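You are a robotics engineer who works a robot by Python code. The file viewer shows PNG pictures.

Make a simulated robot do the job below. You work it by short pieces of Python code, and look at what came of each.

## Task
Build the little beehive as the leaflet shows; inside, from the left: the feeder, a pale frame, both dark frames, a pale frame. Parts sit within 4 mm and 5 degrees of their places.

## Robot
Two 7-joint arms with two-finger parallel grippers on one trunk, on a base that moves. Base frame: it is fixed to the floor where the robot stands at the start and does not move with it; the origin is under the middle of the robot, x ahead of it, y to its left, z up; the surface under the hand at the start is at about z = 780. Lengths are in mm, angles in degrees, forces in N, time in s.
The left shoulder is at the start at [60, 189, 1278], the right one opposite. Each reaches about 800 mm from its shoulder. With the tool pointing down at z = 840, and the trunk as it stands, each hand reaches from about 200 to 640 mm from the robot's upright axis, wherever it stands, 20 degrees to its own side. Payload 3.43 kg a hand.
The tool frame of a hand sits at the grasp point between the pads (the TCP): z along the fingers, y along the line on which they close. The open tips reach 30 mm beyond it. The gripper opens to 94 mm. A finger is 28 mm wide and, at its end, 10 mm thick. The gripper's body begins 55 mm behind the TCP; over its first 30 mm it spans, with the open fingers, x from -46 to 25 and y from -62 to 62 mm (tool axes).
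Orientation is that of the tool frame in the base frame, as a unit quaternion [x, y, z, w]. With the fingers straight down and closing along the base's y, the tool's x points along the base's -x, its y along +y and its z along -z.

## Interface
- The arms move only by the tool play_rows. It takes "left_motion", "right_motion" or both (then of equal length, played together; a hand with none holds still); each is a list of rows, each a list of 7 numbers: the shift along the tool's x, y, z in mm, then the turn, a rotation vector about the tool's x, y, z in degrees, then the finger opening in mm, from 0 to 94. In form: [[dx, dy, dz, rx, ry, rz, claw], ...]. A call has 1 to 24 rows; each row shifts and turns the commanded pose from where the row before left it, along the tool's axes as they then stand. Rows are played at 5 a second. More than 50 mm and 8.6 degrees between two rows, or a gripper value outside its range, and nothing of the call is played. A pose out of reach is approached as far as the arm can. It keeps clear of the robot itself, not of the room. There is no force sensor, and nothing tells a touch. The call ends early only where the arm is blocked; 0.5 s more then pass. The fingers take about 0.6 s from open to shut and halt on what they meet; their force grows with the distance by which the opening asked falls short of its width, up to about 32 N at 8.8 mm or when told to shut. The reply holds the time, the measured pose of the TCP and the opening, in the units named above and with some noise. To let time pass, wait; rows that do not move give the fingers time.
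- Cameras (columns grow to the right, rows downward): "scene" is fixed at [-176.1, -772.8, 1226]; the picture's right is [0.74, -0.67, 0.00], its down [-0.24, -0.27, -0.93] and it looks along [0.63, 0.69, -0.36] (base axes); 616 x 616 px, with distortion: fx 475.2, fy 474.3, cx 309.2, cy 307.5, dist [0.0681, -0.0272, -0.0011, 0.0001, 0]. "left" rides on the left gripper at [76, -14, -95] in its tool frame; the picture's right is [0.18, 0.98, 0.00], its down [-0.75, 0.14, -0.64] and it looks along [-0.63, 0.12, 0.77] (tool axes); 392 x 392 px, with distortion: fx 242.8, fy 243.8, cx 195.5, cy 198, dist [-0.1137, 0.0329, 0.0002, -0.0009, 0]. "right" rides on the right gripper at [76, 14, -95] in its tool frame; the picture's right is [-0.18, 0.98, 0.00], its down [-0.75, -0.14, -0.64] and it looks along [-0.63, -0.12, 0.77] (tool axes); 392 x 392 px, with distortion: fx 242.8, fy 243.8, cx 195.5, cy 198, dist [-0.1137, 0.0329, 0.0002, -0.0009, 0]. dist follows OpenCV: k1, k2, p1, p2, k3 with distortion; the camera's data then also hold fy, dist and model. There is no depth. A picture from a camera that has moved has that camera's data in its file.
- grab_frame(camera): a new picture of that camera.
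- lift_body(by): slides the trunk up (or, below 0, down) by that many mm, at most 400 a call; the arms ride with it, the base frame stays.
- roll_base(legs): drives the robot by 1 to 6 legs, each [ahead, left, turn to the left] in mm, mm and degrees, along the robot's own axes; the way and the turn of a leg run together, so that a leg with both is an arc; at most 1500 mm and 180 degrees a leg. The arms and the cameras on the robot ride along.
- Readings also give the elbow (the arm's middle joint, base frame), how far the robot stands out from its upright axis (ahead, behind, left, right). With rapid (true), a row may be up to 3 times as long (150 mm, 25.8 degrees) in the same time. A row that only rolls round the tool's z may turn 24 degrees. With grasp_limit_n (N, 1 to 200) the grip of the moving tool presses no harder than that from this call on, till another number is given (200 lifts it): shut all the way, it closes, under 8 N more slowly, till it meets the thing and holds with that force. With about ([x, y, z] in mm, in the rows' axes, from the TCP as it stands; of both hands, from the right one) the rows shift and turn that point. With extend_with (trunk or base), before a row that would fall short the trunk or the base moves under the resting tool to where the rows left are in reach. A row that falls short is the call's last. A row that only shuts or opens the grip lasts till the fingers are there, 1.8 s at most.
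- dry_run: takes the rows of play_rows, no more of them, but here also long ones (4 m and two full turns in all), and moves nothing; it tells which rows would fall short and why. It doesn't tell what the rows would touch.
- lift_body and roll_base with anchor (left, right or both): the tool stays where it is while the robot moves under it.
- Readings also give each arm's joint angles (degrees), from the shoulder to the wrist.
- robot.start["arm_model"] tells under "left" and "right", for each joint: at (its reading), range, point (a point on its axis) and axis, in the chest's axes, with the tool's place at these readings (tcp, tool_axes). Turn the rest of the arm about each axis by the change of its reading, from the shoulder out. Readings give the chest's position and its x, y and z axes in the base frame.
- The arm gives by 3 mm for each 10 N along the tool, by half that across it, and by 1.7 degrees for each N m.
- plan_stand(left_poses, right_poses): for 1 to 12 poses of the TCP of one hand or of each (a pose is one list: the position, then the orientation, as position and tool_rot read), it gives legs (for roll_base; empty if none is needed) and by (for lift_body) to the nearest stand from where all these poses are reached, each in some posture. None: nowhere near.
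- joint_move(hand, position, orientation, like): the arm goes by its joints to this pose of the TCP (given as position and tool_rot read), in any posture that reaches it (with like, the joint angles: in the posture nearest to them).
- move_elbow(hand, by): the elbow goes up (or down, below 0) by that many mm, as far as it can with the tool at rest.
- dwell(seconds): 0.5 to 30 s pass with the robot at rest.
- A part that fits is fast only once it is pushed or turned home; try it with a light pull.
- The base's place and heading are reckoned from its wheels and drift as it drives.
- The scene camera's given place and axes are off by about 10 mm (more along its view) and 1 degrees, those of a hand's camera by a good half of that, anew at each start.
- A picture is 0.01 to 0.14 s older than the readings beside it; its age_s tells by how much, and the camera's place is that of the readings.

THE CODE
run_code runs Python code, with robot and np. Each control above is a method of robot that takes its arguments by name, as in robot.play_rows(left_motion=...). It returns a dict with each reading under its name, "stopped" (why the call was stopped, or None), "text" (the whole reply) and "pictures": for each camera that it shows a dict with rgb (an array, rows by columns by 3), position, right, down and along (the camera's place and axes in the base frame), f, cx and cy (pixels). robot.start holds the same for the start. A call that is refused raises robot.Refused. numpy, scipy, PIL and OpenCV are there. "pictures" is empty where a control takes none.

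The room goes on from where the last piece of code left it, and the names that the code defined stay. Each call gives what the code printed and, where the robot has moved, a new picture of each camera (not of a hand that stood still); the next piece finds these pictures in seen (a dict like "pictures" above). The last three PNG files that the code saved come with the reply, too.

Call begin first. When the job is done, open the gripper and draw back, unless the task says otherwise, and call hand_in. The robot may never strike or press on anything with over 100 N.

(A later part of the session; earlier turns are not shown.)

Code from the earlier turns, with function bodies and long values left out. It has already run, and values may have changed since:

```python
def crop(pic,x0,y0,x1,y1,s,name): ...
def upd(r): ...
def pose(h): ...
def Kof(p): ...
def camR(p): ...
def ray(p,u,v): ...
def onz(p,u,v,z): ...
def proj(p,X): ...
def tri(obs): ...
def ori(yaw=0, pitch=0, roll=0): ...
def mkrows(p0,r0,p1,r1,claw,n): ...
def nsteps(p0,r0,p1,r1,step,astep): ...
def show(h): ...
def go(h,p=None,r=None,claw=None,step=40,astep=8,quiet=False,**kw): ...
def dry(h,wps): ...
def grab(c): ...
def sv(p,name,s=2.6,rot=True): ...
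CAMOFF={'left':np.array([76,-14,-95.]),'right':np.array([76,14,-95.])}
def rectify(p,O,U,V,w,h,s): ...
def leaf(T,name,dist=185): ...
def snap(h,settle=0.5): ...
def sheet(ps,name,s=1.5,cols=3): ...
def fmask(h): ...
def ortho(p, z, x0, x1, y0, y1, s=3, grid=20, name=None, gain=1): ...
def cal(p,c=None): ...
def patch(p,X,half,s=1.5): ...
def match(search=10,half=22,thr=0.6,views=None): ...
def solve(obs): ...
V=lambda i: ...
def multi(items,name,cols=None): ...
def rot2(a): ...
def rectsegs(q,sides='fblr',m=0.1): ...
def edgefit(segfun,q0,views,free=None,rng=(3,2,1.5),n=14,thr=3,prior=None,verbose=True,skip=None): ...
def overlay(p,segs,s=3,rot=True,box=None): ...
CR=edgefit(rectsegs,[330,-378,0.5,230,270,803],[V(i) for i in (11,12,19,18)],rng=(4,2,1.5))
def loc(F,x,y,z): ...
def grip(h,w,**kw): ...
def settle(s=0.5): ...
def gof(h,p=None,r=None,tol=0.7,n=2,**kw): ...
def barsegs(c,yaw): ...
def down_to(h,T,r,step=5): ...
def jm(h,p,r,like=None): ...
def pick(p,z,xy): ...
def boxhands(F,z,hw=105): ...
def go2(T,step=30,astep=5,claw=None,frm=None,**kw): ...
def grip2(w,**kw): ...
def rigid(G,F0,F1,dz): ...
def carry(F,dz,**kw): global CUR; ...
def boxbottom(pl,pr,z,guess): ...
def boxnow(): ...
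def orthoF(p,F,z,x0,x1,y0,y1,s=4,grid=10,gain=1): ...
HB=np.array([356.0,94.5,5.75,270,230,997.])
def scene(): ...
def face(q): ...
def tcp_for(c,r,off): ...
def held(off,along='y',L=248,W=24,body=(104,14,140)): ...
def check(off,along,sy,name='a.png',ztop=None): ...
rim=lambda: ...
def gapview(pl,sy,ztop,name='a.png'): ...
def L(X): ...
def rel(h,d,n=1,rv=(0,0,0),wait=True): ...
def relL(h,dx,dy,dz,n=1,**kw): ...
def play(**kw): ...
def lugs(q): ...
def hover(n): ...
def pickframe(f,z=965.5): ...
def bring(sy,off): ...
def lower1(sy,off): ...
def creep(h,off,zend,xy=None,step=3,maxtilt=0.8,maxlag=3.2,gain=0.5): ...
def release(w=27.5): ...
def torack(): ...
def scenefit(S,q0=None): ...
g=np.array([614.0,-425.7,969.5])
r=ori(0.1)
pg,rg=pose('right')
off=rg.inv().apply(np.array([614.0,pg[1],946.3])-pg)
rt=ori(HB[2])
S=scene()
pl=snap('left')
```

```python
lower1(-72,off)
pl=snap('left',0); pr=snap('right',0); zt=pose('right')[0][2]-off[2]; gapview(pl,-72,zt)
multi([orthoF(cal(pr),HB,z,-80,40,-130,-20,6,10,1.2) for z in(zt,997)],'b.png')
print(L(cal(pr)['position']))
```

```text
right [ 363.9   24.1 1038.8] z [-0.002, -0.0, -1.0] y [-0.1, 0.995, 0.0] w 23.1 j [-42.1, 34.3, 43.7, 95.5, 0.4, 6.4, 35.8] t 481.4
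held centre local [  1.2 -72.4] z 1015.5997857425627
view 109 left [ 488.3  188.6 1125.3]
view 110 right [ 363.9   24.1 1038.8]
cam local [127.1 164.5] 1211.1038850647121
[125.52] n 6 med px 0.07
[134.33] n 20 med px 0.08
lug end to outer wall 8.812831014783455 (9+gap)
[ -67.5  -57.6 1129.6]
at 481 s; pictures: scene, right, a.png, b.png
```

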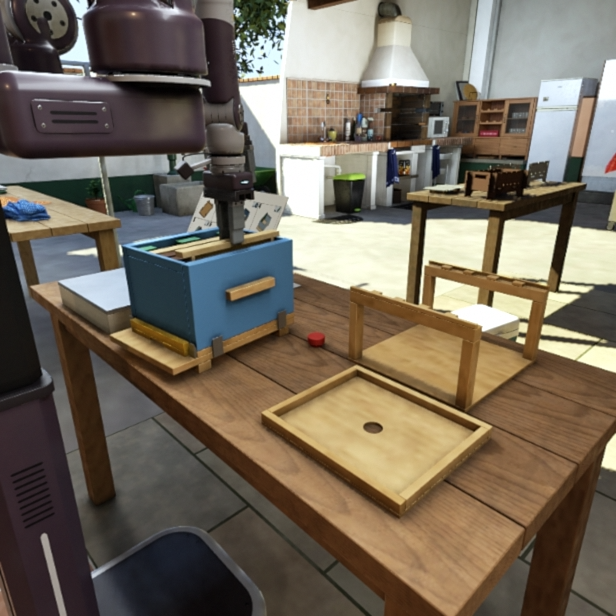

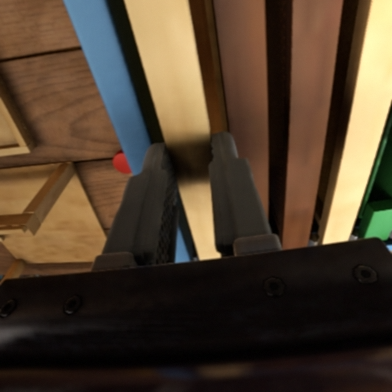

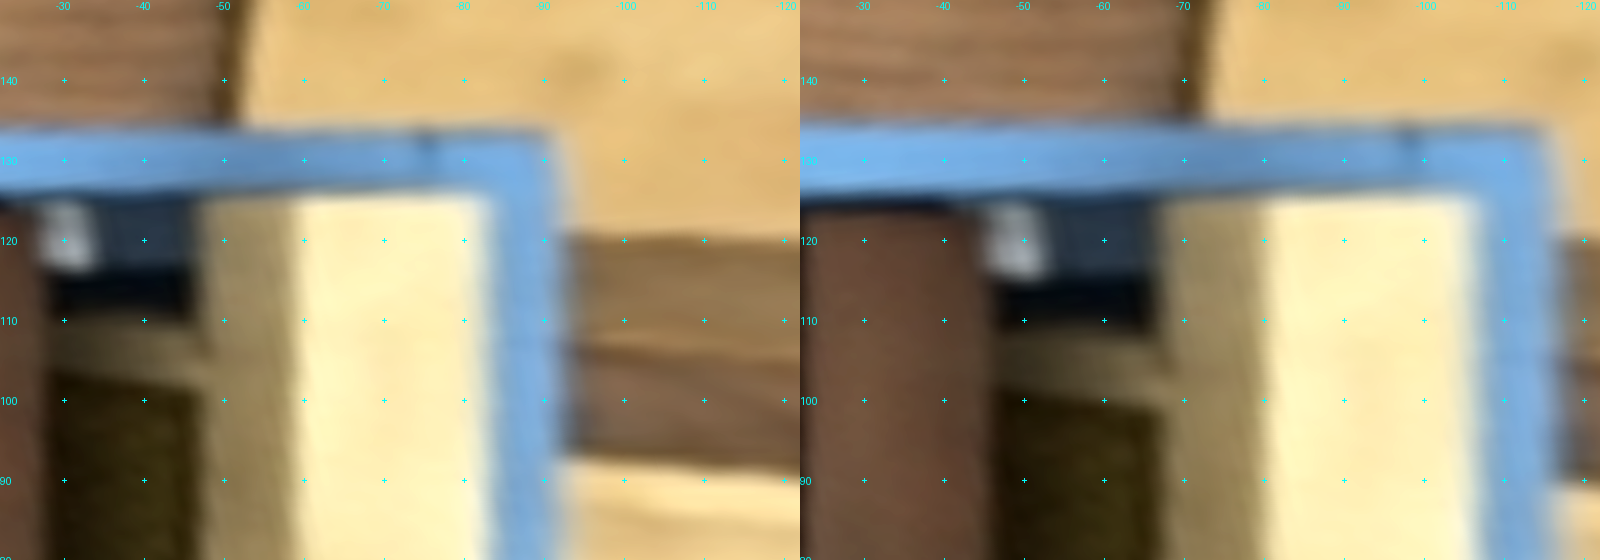

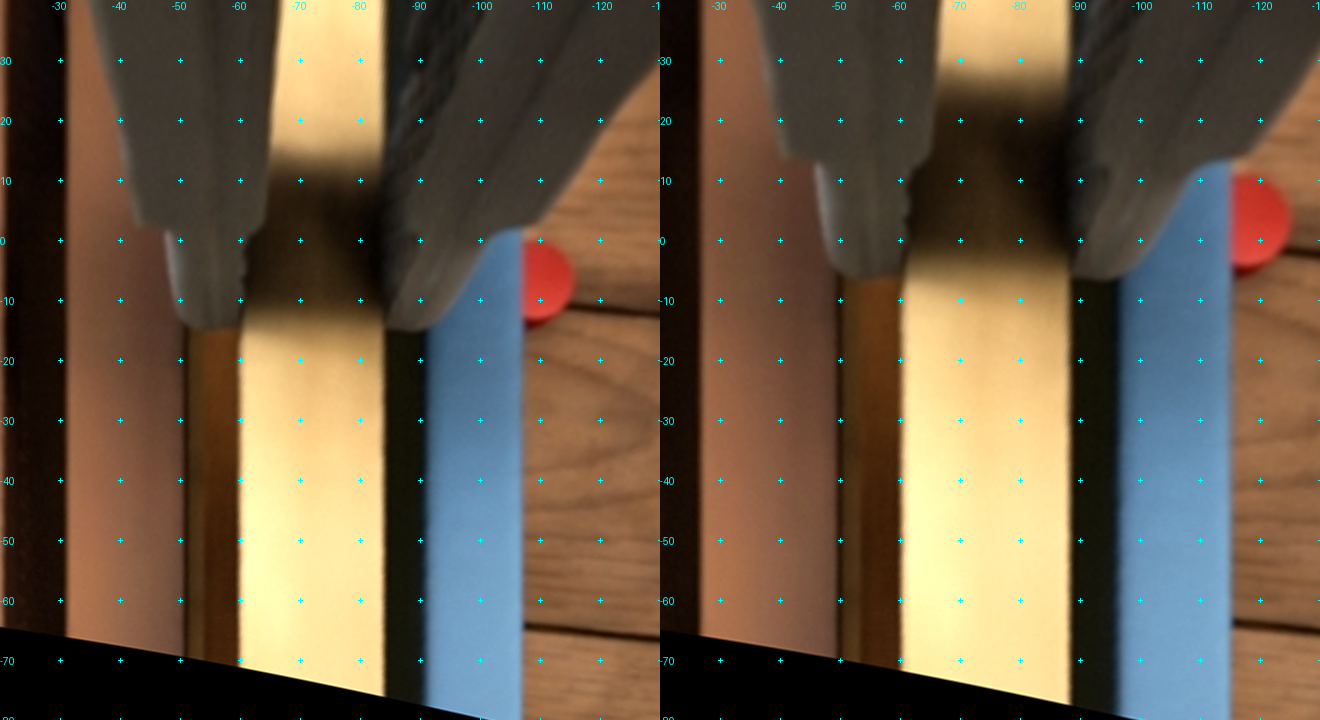

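```python
relL('right',-1.8,0,0); check(off,'x',0)
ok=creep('right',off,999.5,(-0.7,-72.3),step=2.7,gain=0.3)
pl=snap('left',0); pr=snap('right',0); zt=pose('right')[0][2]-off[2]; gapview(pl,-72,zt)
multi([orthoF(cal(pr),HB,z,-80,40,-130,-20,6,10,1.2) for z in(zt,997)],'b.png')
```

```text
held centre local [  1.2 -71.1] z 1015.2997857425628
   cmd z 1012.6 at [  -1.5  -72.8 1013.4] tilt [0. 0. 0.]
   cmd z 1009.9 at [  -0.9  -72.2 1008. ] tilt [0. 0. 0.]
   cmd z 1007.2 at [  -0.9  -71.4 1007.3] tilt [0. 0. 0.]
   cmd z 1004.5 at [  -0.4  -72.3 1005.2] tilt [0. 0. 0.]
   cmd z 1001.8 at [  -1.3  -72.7 1001.6] tilt [0. 0. 0.]
   cmd z 999.5 at [  -0.9  -70.3 1000.7] tilt [ 0.1 -0.1 -0. ]
view 111 left [ 488.3  188.6 1125.3]
view 112 right [ 361.6   25.9 1023.9]
cam local [127.1 164.5] 1211.1037541307287
[124.02] n 6 med px 0.07
[134.3] n 20 med px 0.08
lug end to outer wall 10.277855655776833 (9+gap)
at 489 s; pictures: scene, right, a.png, b.png
```

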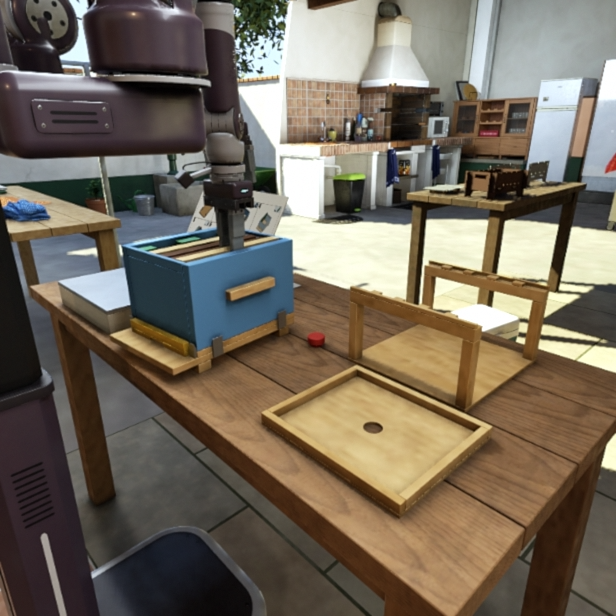

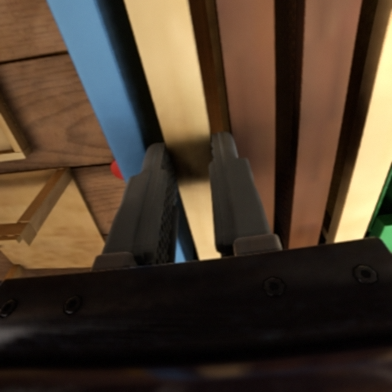

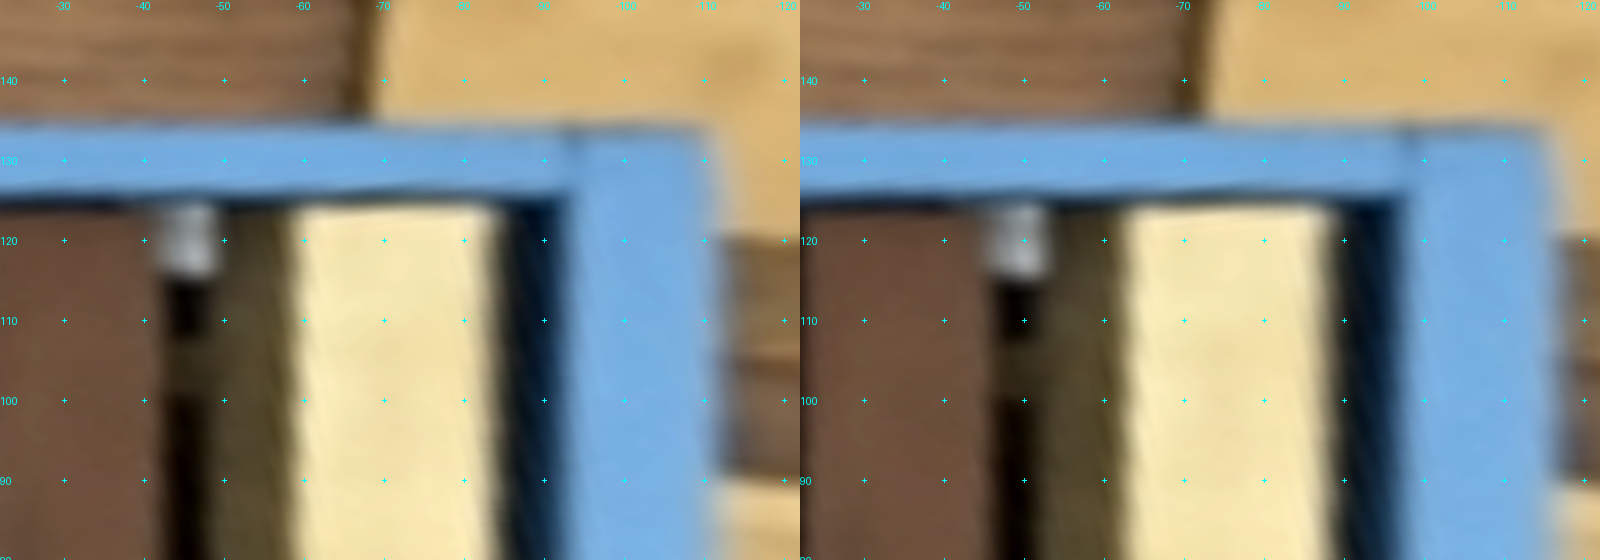

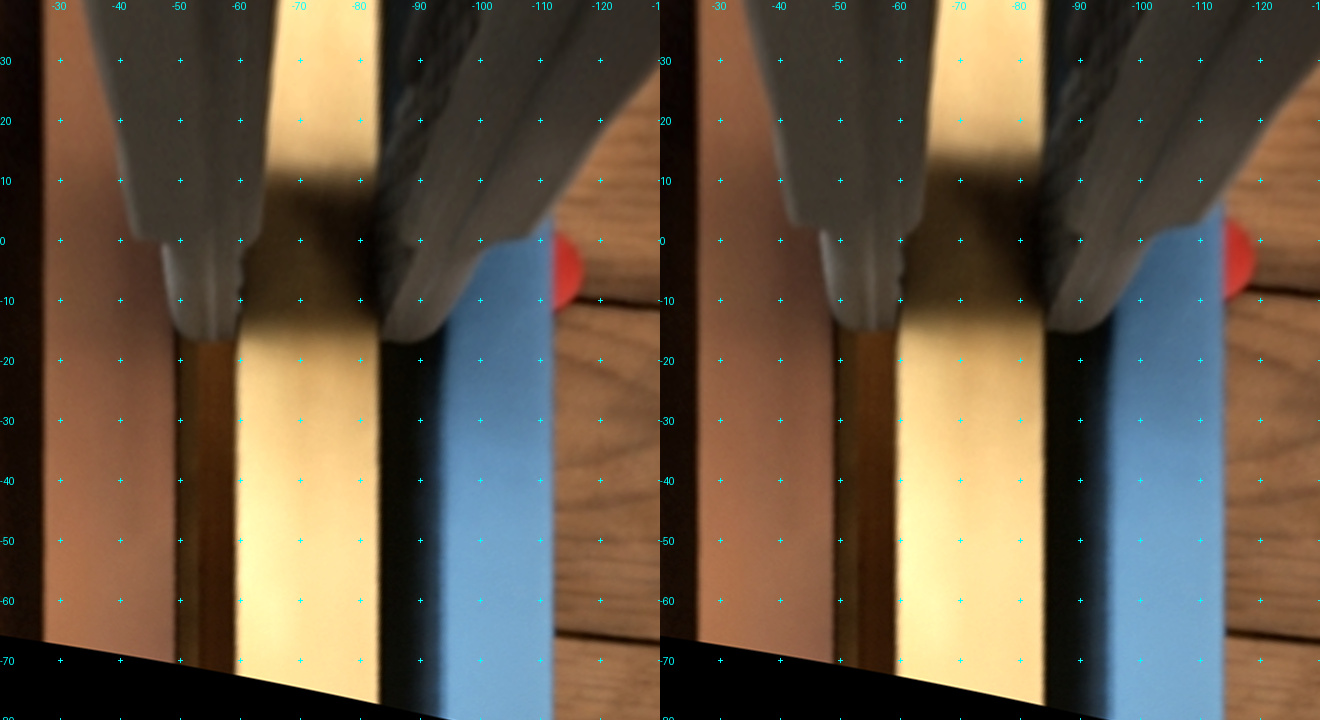

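```python
release(26.5)
pl=snap('left',0); gapview(pl,-55,993,'b.png')
go('left',[477,330,1140],ori(-84,8))
go('right',loc(HB,-10,-70,1150),ori(5.75,-14),claw=94); pa=snap('right')
go('right',loc(HB,0,-10,1180),ori(95.75,-14)); pb=snap('right')
for p in(pa,pb): edgefit(rectsegs,HB,[cal(p)],free=[0,1,2],rng=(3,1.5),n=24)
multi([orthoF(cal(p),HB,993,-145,145,-125,125,3,0,1.1) for p in(pa,pb)],'a.png')
crop(grab('scene'),110,215,310,290,7,'c.png')
```

```text
right [ 361.7   25.  1022.8] z [0.0, 0.0, -1.0] y [-0.098, 0.995, 0.0] w 26.2 j [-42.4, 37.1, 44.3, 93.7, 0.0, 4.9, 36.7] t 489.7
right [ 361.7   25.2 1022.8] z [-0.002, -0.002, -1.0] y [-0.098, 0.995, -0.002] w 26.4 j [-42.3, 37.1, 44.3, 93.6, 0.1, 5.1, 36.6] t 490.3
view 113 left [ 487.6  187.4 1125. ]
cam local [127.1 164.4] 1211.2038193301103
[125.26] n 6 med px 0.09
[133.59] n 20 med px 0.2
lug end to outer wall 8.336298581631723 (9+gap)
left [ 475.2  330.4 1136.6] z [0.014, -0.136, -0.991] y [0.994, 0.106, -0.0] w 94.2 j [26.1, 22.8, 42.9, 85.3, 14.0, 32.4, -122.0] t 495.3
right [ 352.3   24.6 1148.8] z [-0.239, -0.024, -0.971] y [-0.101, 0.995, 0.0] w 94.3 j [-38.4, 22.2, 34.5, 100.6, 13.1, 35.1, 21.0] t 496.3
view 114 right [ 352.2   24.1 1148.9]
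right [ 357.3   85.6 1178.8] z [0.023, -0.238, -0.971] y [-0.995, -0.102, 0.001] w 94.3 j [-55.0, 25.0, 28.8, 93.3, -12.9, 44.0, -30.7] t 499.6
view 115 right [ 357.1   85.3 1179.1]
[354.93, 95.21, 5.65, 270.0, 230.0, 997.0] n 54 med px 0.29
[354.15, 96.33, 5.6, 270.0, 230.0, 997.0] n 71 med px 0.34
at 500 s; pictures: scene, right, left, b.png, a.png, c.png
```

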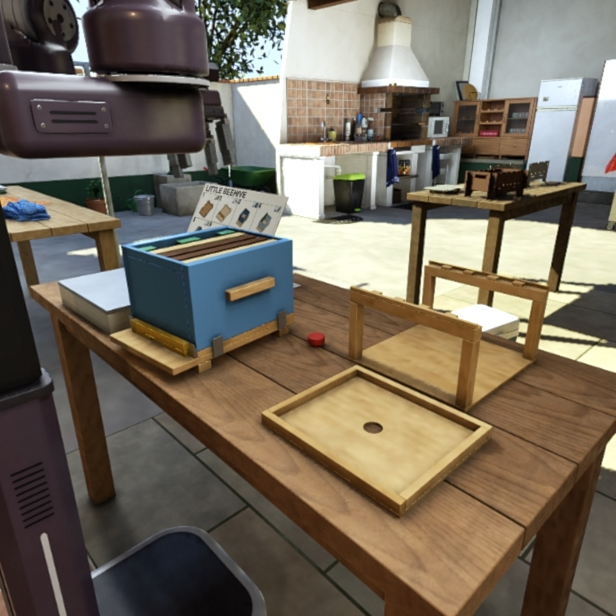

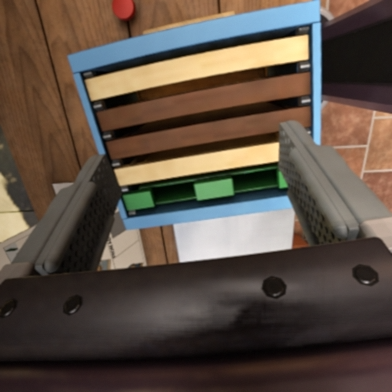

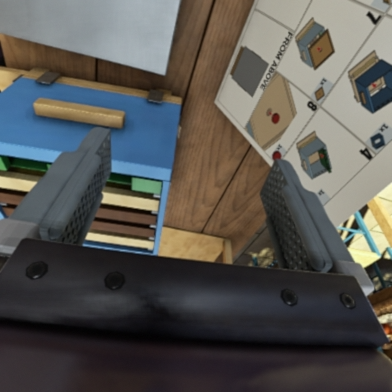

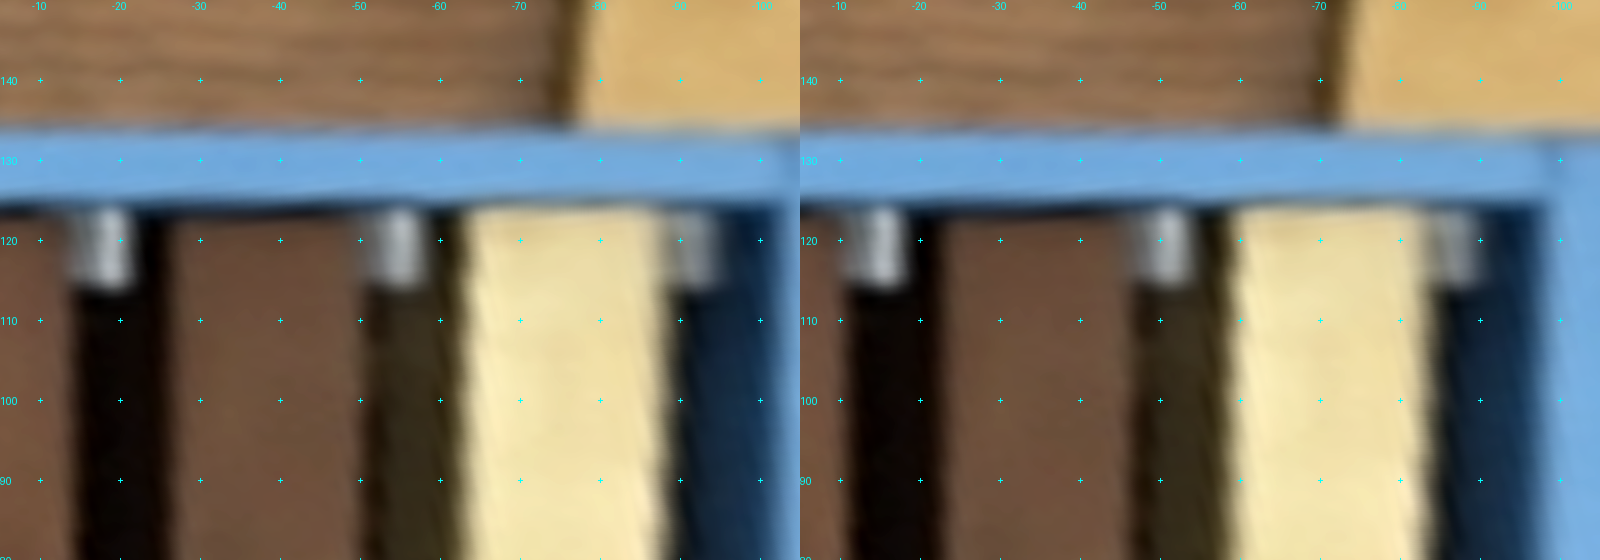

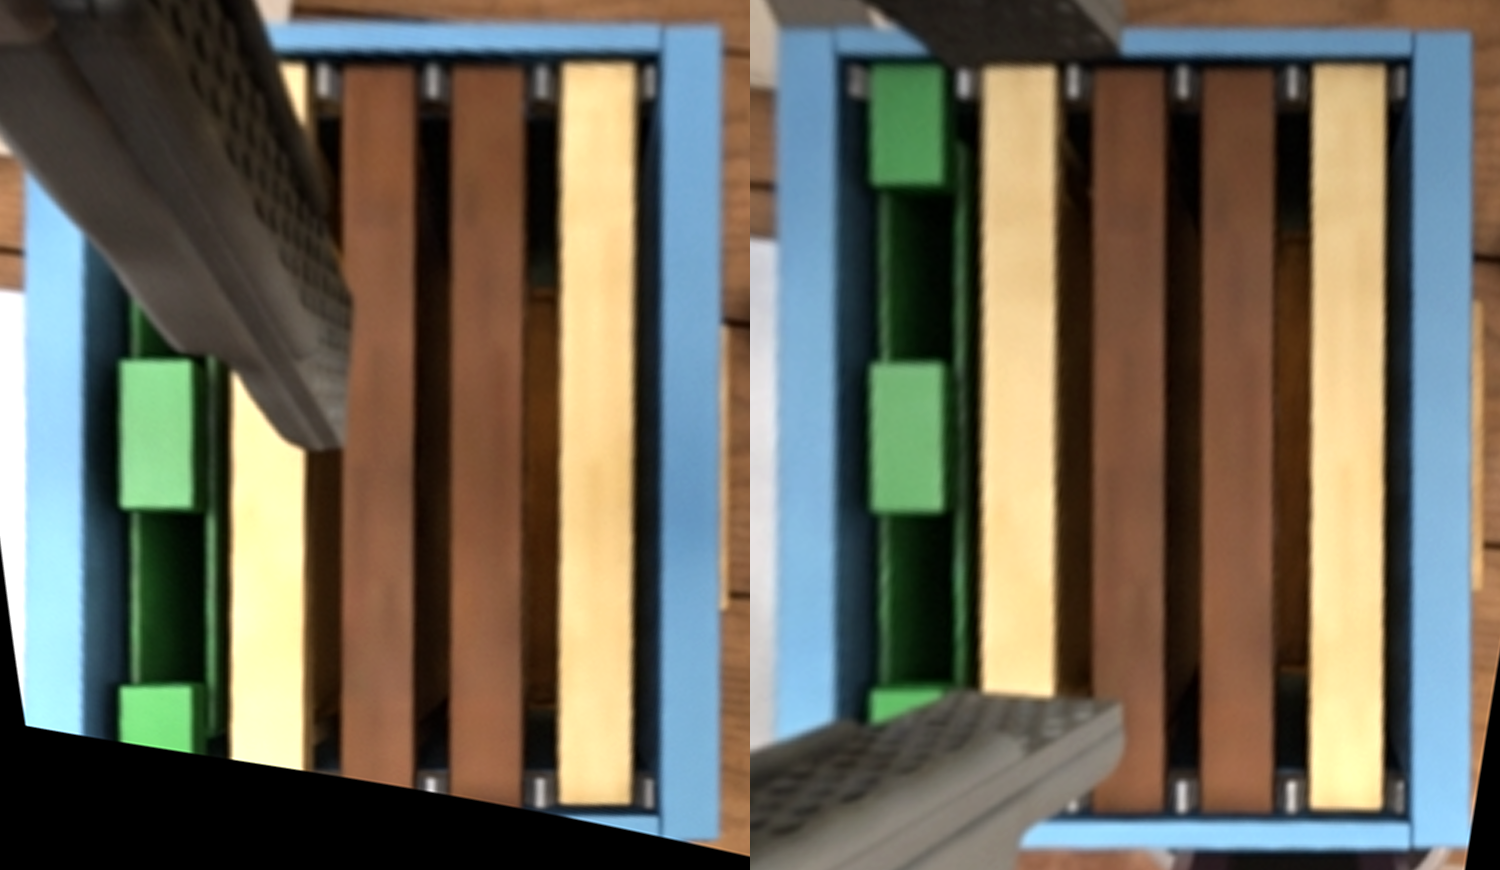

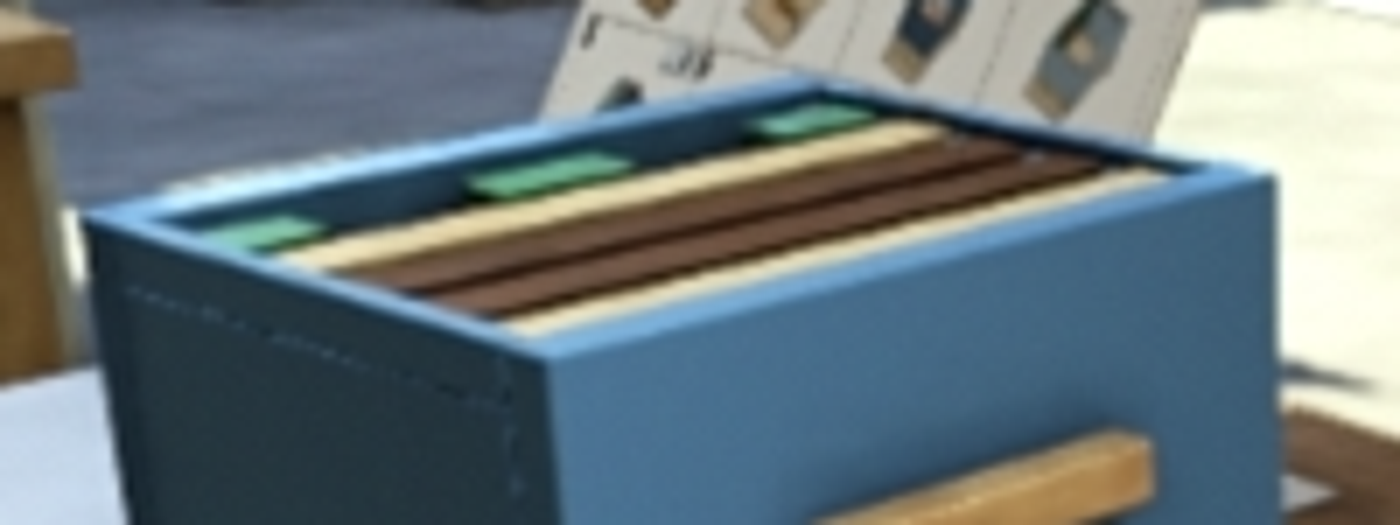

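```python
HB[:3]=[354.7,95.7,5.7]
go('right',[380,-120,1120],ori(40),quiet=True); go('right',[330,-370,1060],ori(0,-10)); pa=snap('right')
CR=edgefit(rectsegs,CR,[cal(pa)],free=[0,1,2],rng=(4,2,1.5),n=20)
gp=loc(CR,-109,0,820); rp=ori(CR[2]-90)
fin=loc(HB,0,-109,997+38)
dry('right',[(gp+[0,0,150],rp),(gp,rp),(gp+[0,0,240],rp),(np.array([330,-330,1070]),ori(-40)),(fin+[0,0,35],ori(5.7)),(fin,ori(5.7))])
go('right',gp+[0,0,150],rp,claw=30)
gof('right',gp+[0,0,30],rp,step=20,n=1); pb=snap('right',0)
edgefit(rectsegs,CR,[cal(pb)],free=[0,1,2],rng=(4,2,1.5),n=20)
overlay(cal(pb),rectsegs(CR,m=0),2.5).save('a.png')
```

```text
right [ 335.7 -367.7 1059.9] z [-0.175, 0.001, -0.985] y [-0.006, 1.0, 0.003] w 94.3 j [36.3, 26.5, 49.4, 97.1, -21.5, 16.2, -15.6] t 504.8
view 116 right [ 335.9 -367.6 1060. ]
[333.11, -380.09, 0.53, 229.31, 270.01, 802.86] n 59 med px 0.22
every row is in reach
right [ 221.7 -381.6  967.9] z [0.001, -0.001, -1.0] y [1.0, 0.011, 0.001] w 29.9 j [64.1, 16.0, 94.0, 70.4, -16.2, -0.4, 41.5] t 508.2
right [ 225.6 -382.9  850.2] z [0.006, 0.0, -1.0] y [1.0, 0.004, 0.006] w 29.9 j [63.4, 53.6, 80.7, 53.6, -2.1, -8.1, 28.4] t 511.5
view 117 right [ 225.6 -382.9  850.2]
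[333.26, -380.09, 0.54, 229.31, 270.01, 802.86] n 14 med px 0.04
at 511 s; pictures: scene, right, a.png
```

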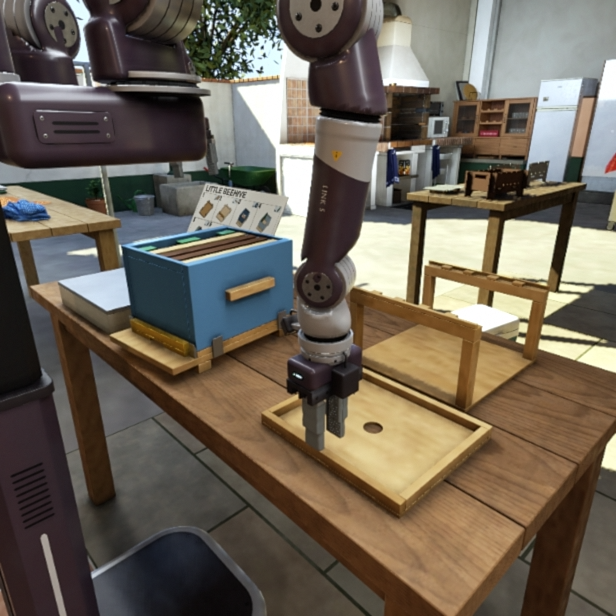

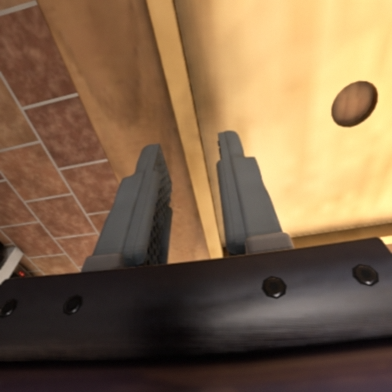

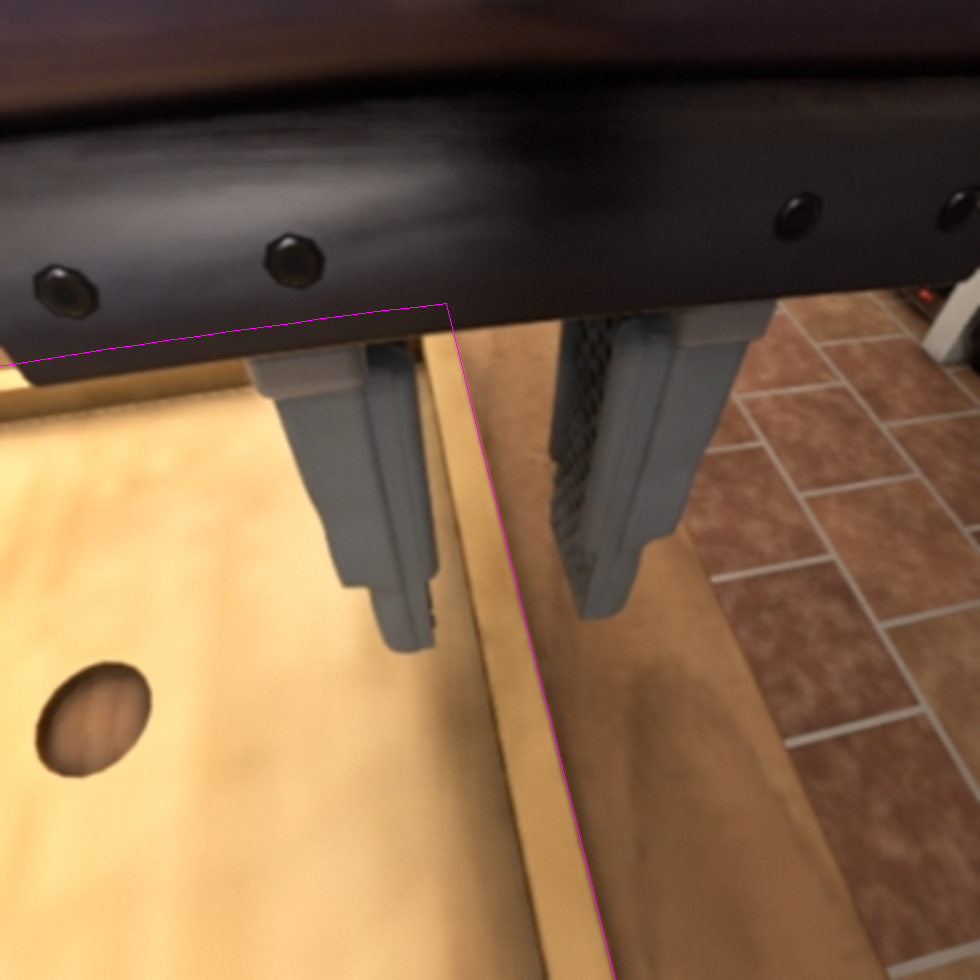

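```python
def circ(q,n=12): 
    a=np.linspace(0,2*np.pi,n+1)[:-1]; out=[]
    for t in a:
        c=np.array([q[0]+q[2]*np.cos(t),q[1]+q[2]*np.sin(t),q[3]]); d=np.array([-np.sin(t),np.cos(t),0])*0.5; out.append((c-d,c+d))
    return out
print('hole'); edgefit(circ,[333.5,-379.5,15,787],[V(11),V(12),V(19),V(116),V(117)],n=1,rng=(3,1.5))
gof('right',gp+[0,0,8],rp,step=8,n=1); gof('right',gp,rp,step=3,n=1)
pA=snap('right',0)
grip('right',0); settle(); pg,rg=pose('right'); pB=snap('right',0)
rel('right',[0,0,25],8); show('right'); pC=snap('right',0)
crop(grab('scene'),240,340,510,530,5,'a.png')
sheet([pA,pB,pC],'b.png',1.3)
```

```text
hole
[334.24, -378.34, 15.34, 784.74] n 60 med px 0.32
right [ 223.9 -382.8  828.3] z [0.001, 0.001, -1.0] y [1.0, 0.016, 0.001] w 29.9 j [63.8, 61.9, 77.9, 47.6, -1.7, -7.4, 27.1] t 514.1
right [ 224.4 -381.6  820.5] z [-0.0, 0.003, -1.0] y [1.0, 0.011, 0.0] w 29.9 j [63.5, 64.6, 76.8, 45.9, -1.1, -7.0, 26.8] t 516.4
view 118 right [ 224.4 -381.6  820.5]
right [ 223.9 -381.9  820.8] z [-0.0, 0.003, -1.0] y [1.0, 0.011, 0.0] w 11.6 j [63.6, 64.5, 76.8, 45.9, -1.0, -7.0, 26.8] t 517.2
view 119 right [ 224.  -381.7  820.8]
right [ 223.4 -381.7  844.3] z [-0.001, 0.004, -1.0] y [1.0, 0.014, -0.001] w 11.6 j [63.3, 57.2, 79.5, 50.8, -0.9, -7.3, 26.8] t 520.3
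view 120 right [ 223.4 -381.7  844.3]
at 520 s; pictures: scene, right, a.png, b.png
```

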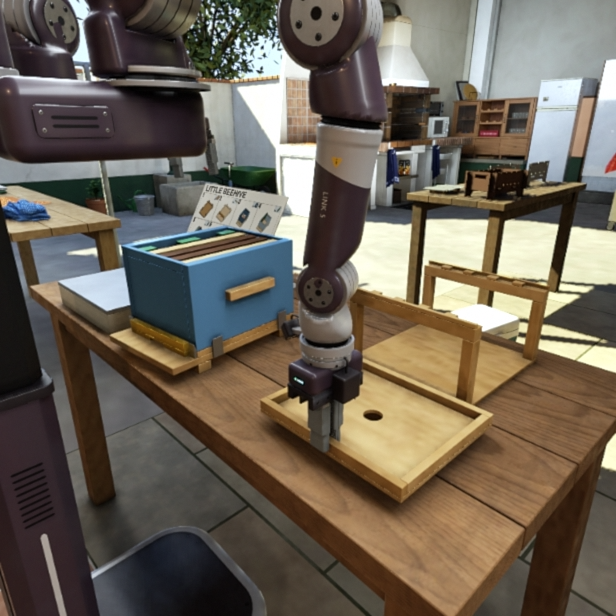

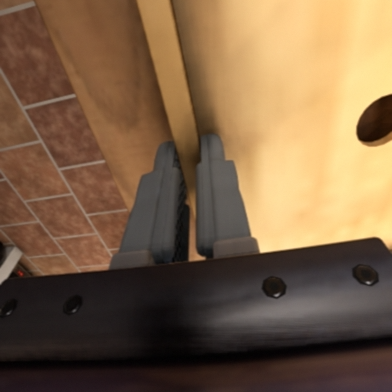

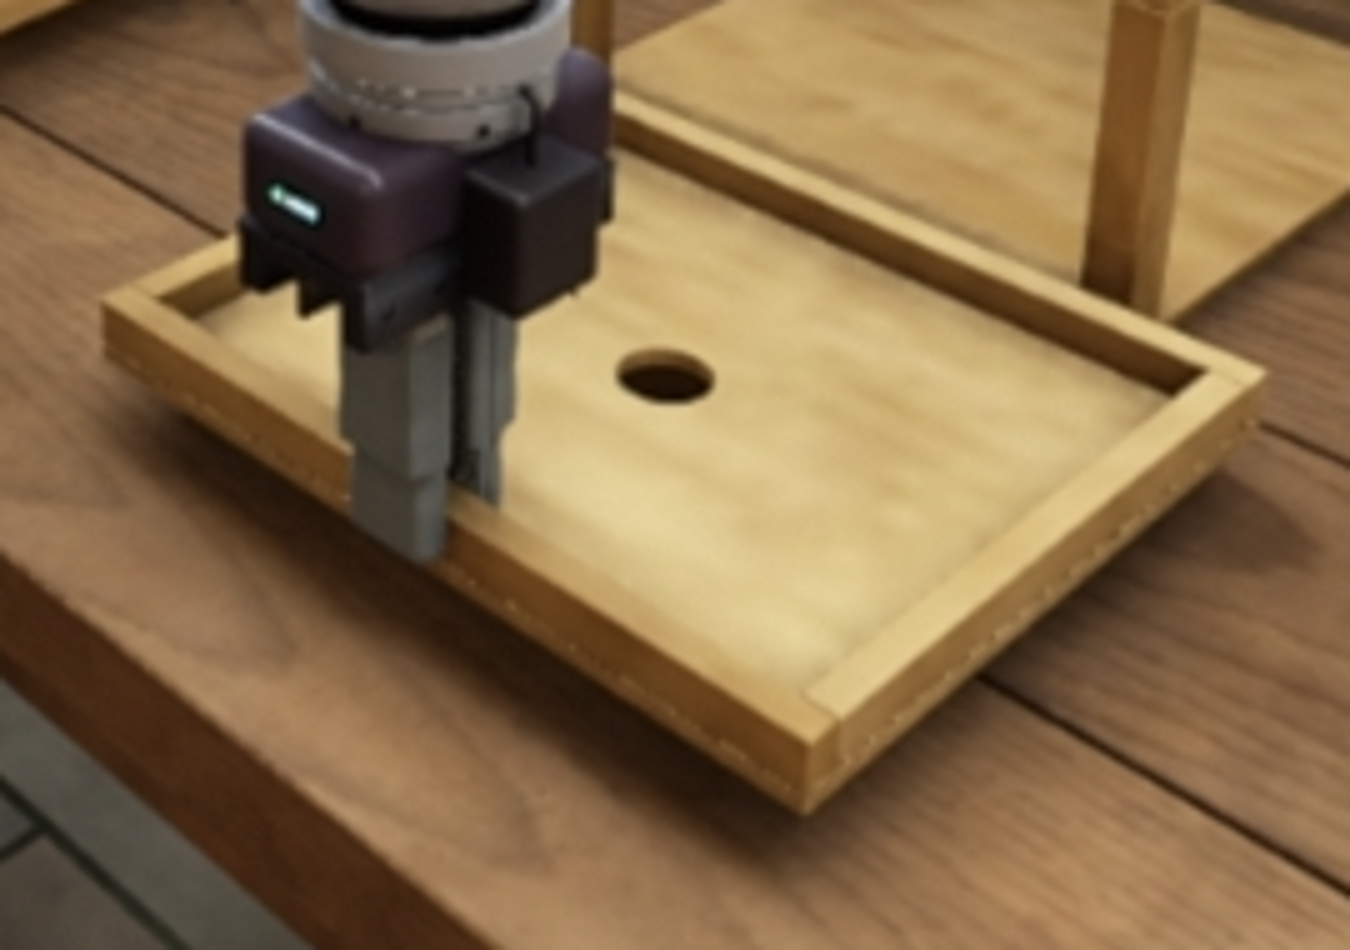

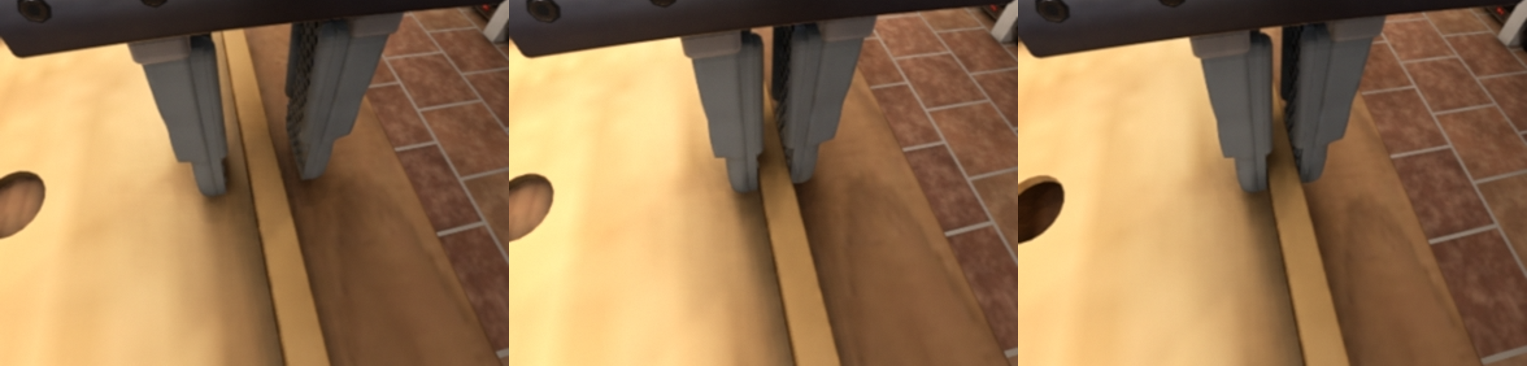

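```python
upd(robot.dwell(seconds=3)); pD=snap('right',0)
print('image change',np.abs(pD['rgb'].astype(float)-pC['rgb'])[80:170,340:].mean(), np.abs(pB['rgb'].astype(float)-pC['rgb'])[80:170,340:].mean())
offC=rg.inv().apply(np.array([333.5,-379.6,802.9])-pg); print(offC)
def boardpose(c,yaw): r=ori(yaw); return np.array(c,float)-r.apply(offC),r
wps=[boardpose([333.5,-379.6,1052],-89.3),boardpose([345,-350,1052],-65),boardpose([355,-310,1052],-40),boardpose([360,-260,1052],-15),boardpose([360,-200,1052],5.7),boardpose([*HB[:2],1052],5.7)]
dry('right',wps)
go('right',*wps[0],step=10)
pE=snap('right',0); sheet([pC,pD,pE],'b.png',1.3)
```

```text
view 121 right [ 223.3 -381.3  844.7]
image change 7.273931623931624 34.34736467236467
[  0.8 109.6  17.6]
every row is in reach
right [ 226.2 -381.1 1068.5] z [-0.003, 0.006, -1.0] y [1.0, 0.014, -0.003] w 11.6 j [62.9, 9.0, 70.7, 101.5, 0.2, -1.0, 26.2] t 529.0
view 122 right [ 226.2 -381.1 1068.5]
at 529 s; pictures: scene, right, b.png
```

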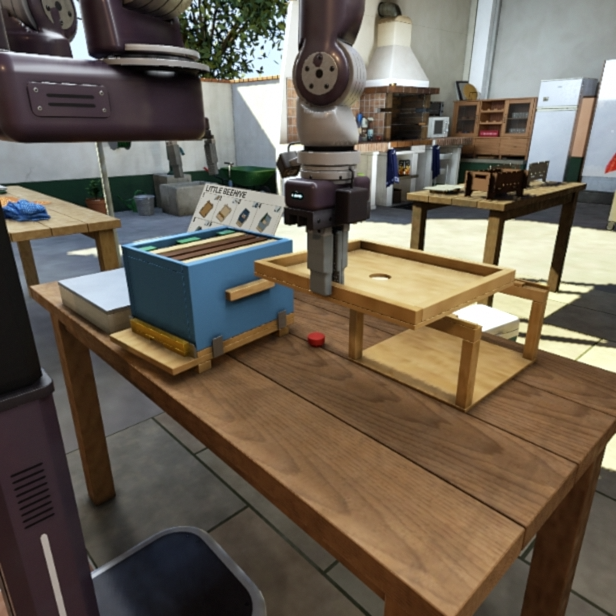

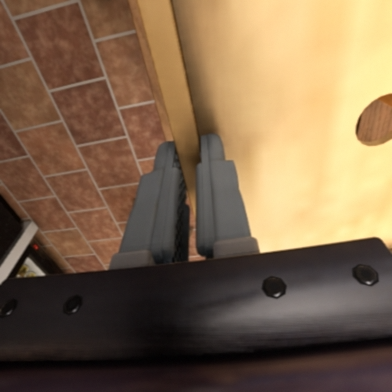

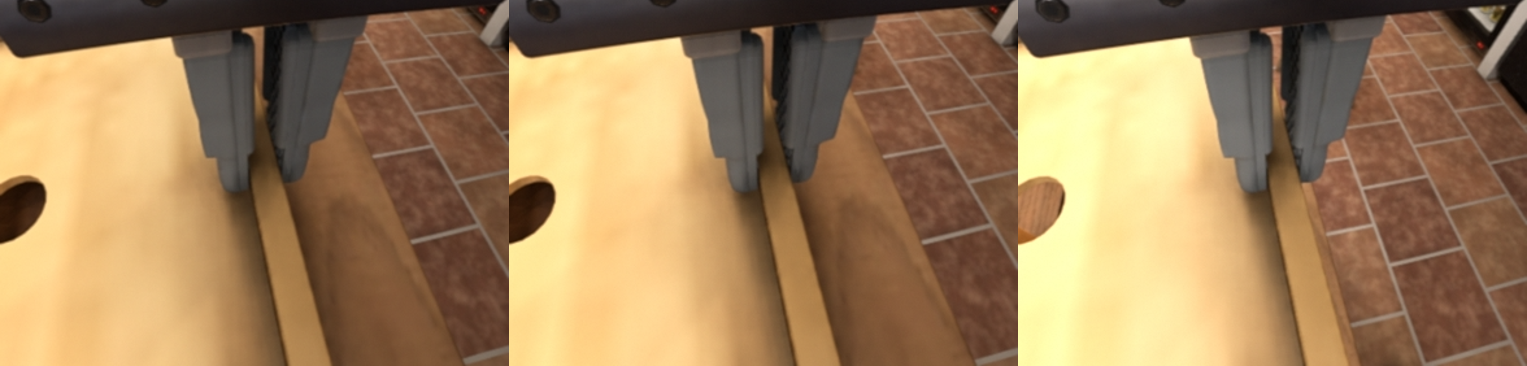

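```python
for w in wps[1:-1]: go('right',*w,step=14,astep=3,quiet=True)
gof('right',*wps[-1],step=14,n=1)
go('left',[470,330,1180],ori(-84,5))
pl=snap('left'); S=scene()
def boardq():
    pc,rc=pose('right'); c=pc+rc.apply(offC); y=rc.apply([0,1,0]); return np.array([c[0],c[1],np.degrees(np.arctan2(-y[0],y[1])),270,230,c[2]])
q=boardq(); print(q)
multi([overlay(cal(pl),rectsegs(q,m=0)+rectsegs(HB,m=0),2),overlay(S,rectsegs(q,m=0)+rectsegs(HB,m=0),4,rot=False,box=(110,130,306,326))],'a.png')
```

```text
right [ 365.9  -13.  1069.6] z [0.0, -0.004, -1.0] y [-0.102, 0.995, -0.004] w 11.6 j [-36.4, 13.4, 64.5, 89.1, -1.0, 13.1, 31.6] t 546.4
left [ 470.   330.  1182.1] z [0.013, -0.09, -0.996] y [0.995, 0.101, 0.004] w 94.2 j [25.3, 14.1, 43.3, 87.5, 8.5, 37.0, -116.3] t 547.3
view 123 left [ 470.1  330.3 1182. ]
[ 353.4   95.5    5.8  270.   230.  1051.7]
at 548 s; pictures: scene, right, left, a.png
```

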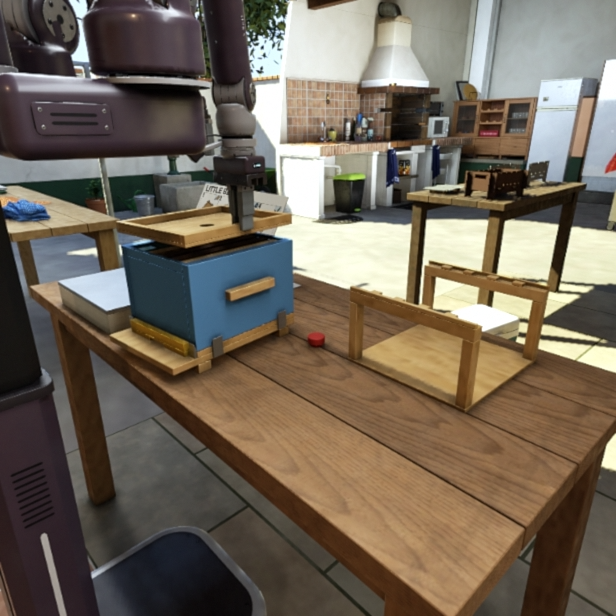

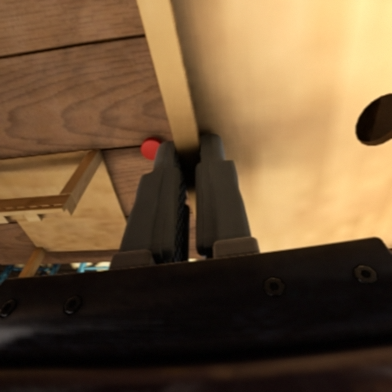

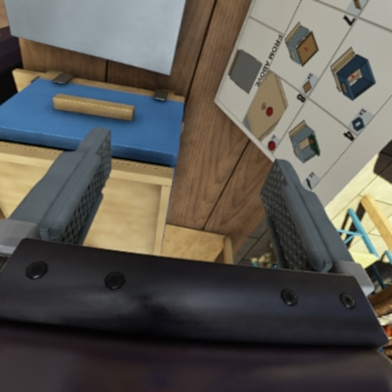

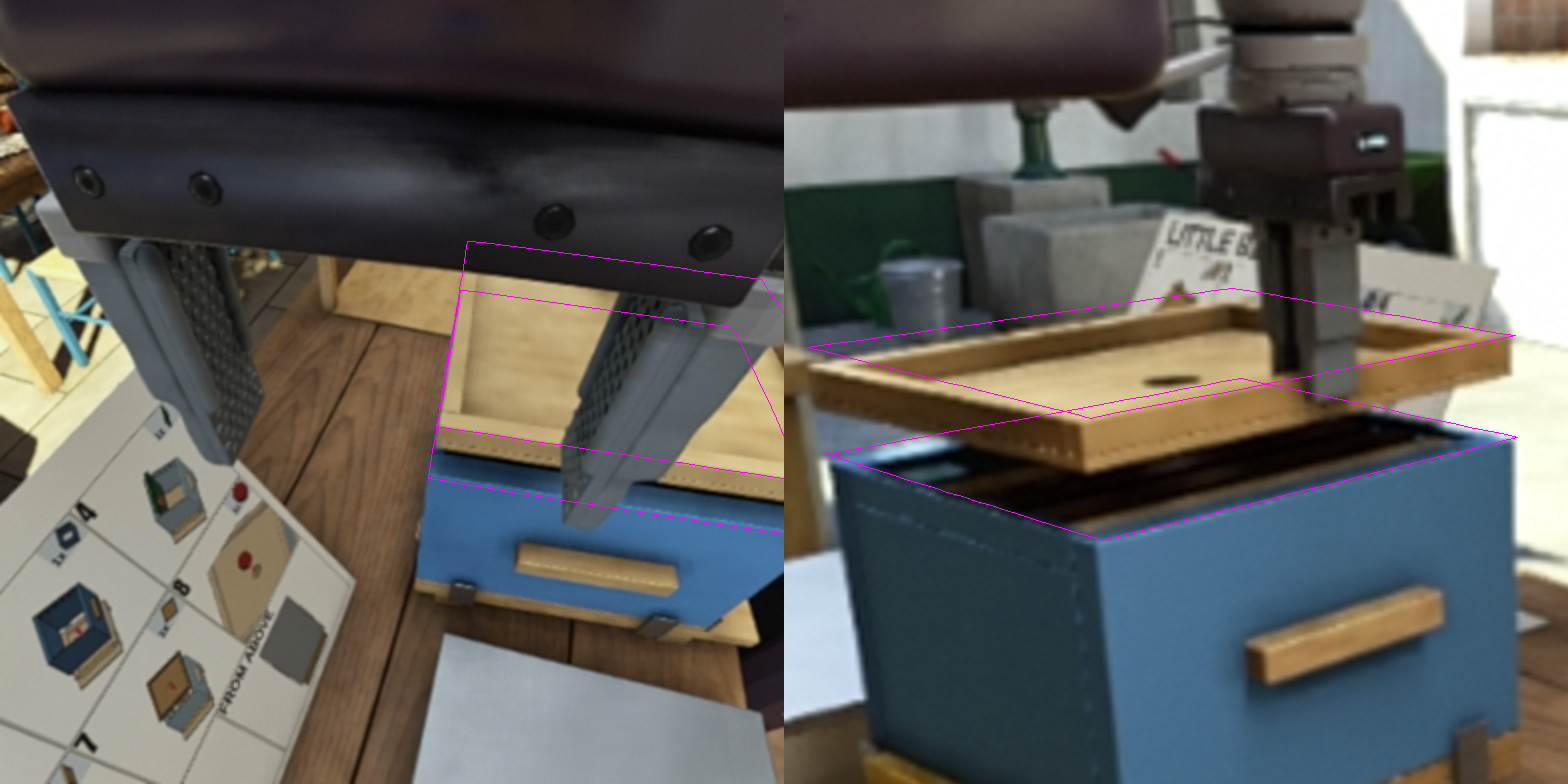

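```python
gof('right',*boardpose([*HB[:2],1028],5.7),step=5,n=1)
def camto(h,C,r,**kw): return go(h,np.array(C,float)-r.apply(CAMOFF[h]),r,**kw)
go('left',[500,290,1160],ori(-30,-5),quiet=True)
camto('left',loc(HB,150,135,1215),ori(5.7,-25))
pl=snap('left'); print(boardq(),L(cal(pl)['position']))
sv(pl,'a.png',3)
multi([orthoF(cal(pl),HB,z,20,160,20,160,5,10,1.1) for z in(1022,997)],'b.png')
```

```text
right [ 366.7  -13.3 1046.5] z [-0.002, 0.002, -1.0] y [-0.1, 0.995, 0.002] w 11.6 j [-36.1, 18.3, 65.5, 85.6, 1.0, 10.5, 29.5] t 550.5
!! ['left hand out of reach, approached as far as the arm can: row 6 (row 6: joint 6 at its end (1 is at the shoulder); short by 9.0 mm and 5.0 degrees)']
Traceback (most recent call last):
  File "code84", line 5, in <module>
    camto('left',loc(HB,150,135,1215),ori(5.7,-25))
    ~~~~~^^^^^^^^^^^^^^^^^^^^^^^^^^^^^^^^^^^^^^^^^^
  File "code84", line 3, in camto
    def camto(h,C,r,**kw): return go(h,np.array(C,float)-r.apply(CAMOFF[h]),r,**kw)
                                  ~~^^^^^^^^^^^^^^^^^^^^^^^^^^^^^^^^^^^^^^^^^^^^^^^
  File "code4", line 28, in go
    res=play(**{h+'_motion':rows[i:i+24]},**kw)
  File "code54", line 21, in play
    if r['stopped']: raise RuntimeError('move ended early: '+str(r['stopped']))
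                     ^^^^^^^^^^^^^^^^^^^^^^^^^^^^^^^^^^^^^^^^^^^^^^^^^^^^^^^^^^
RuntimeError: move ended early: short
at 554 s; pictures: scene, right, left
```

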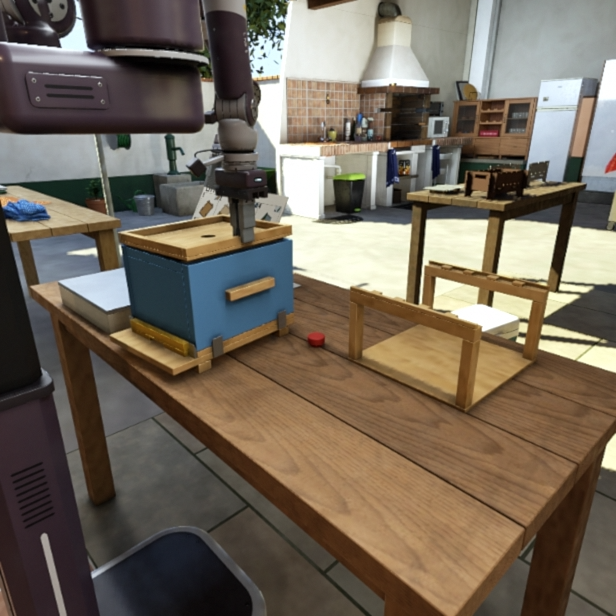

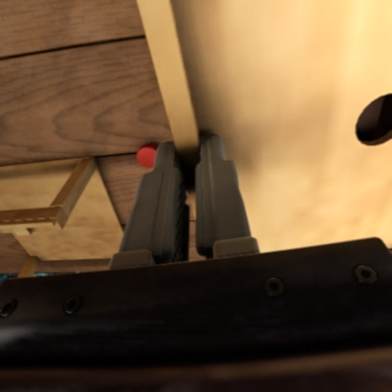

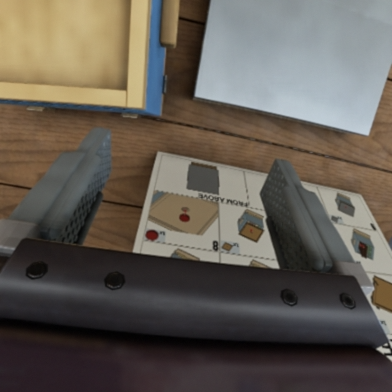

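```python
pl=snap('left'); show('right'); print(boardq(),L(cal(pl)['position']))
multi([orthoF(cal(pl),HB,z,40,160,20,160,5,10,1.1) for z in(1022,997)],'b.png')
crop(grab('scene'),110,205,310,290,7,'c.png')
```

```text
view 124 left [ 514.5  265.3 1103.6]
right [ 365.6  -13.2 1046.7] z [-0.002, 0.002, -1.0] y [-0.1, 0.995, 0.002] w 11.6 j [-36.2, 20.1, 71.8, 77.8, 1.0, 10.2, 29.5] t 554.7
[ 353.8   95.8    5.7  270.   230.  1029.3] [ 142.2  142.5 1221.6]
at 555 s; pictures: scene, b.png, c.png
```

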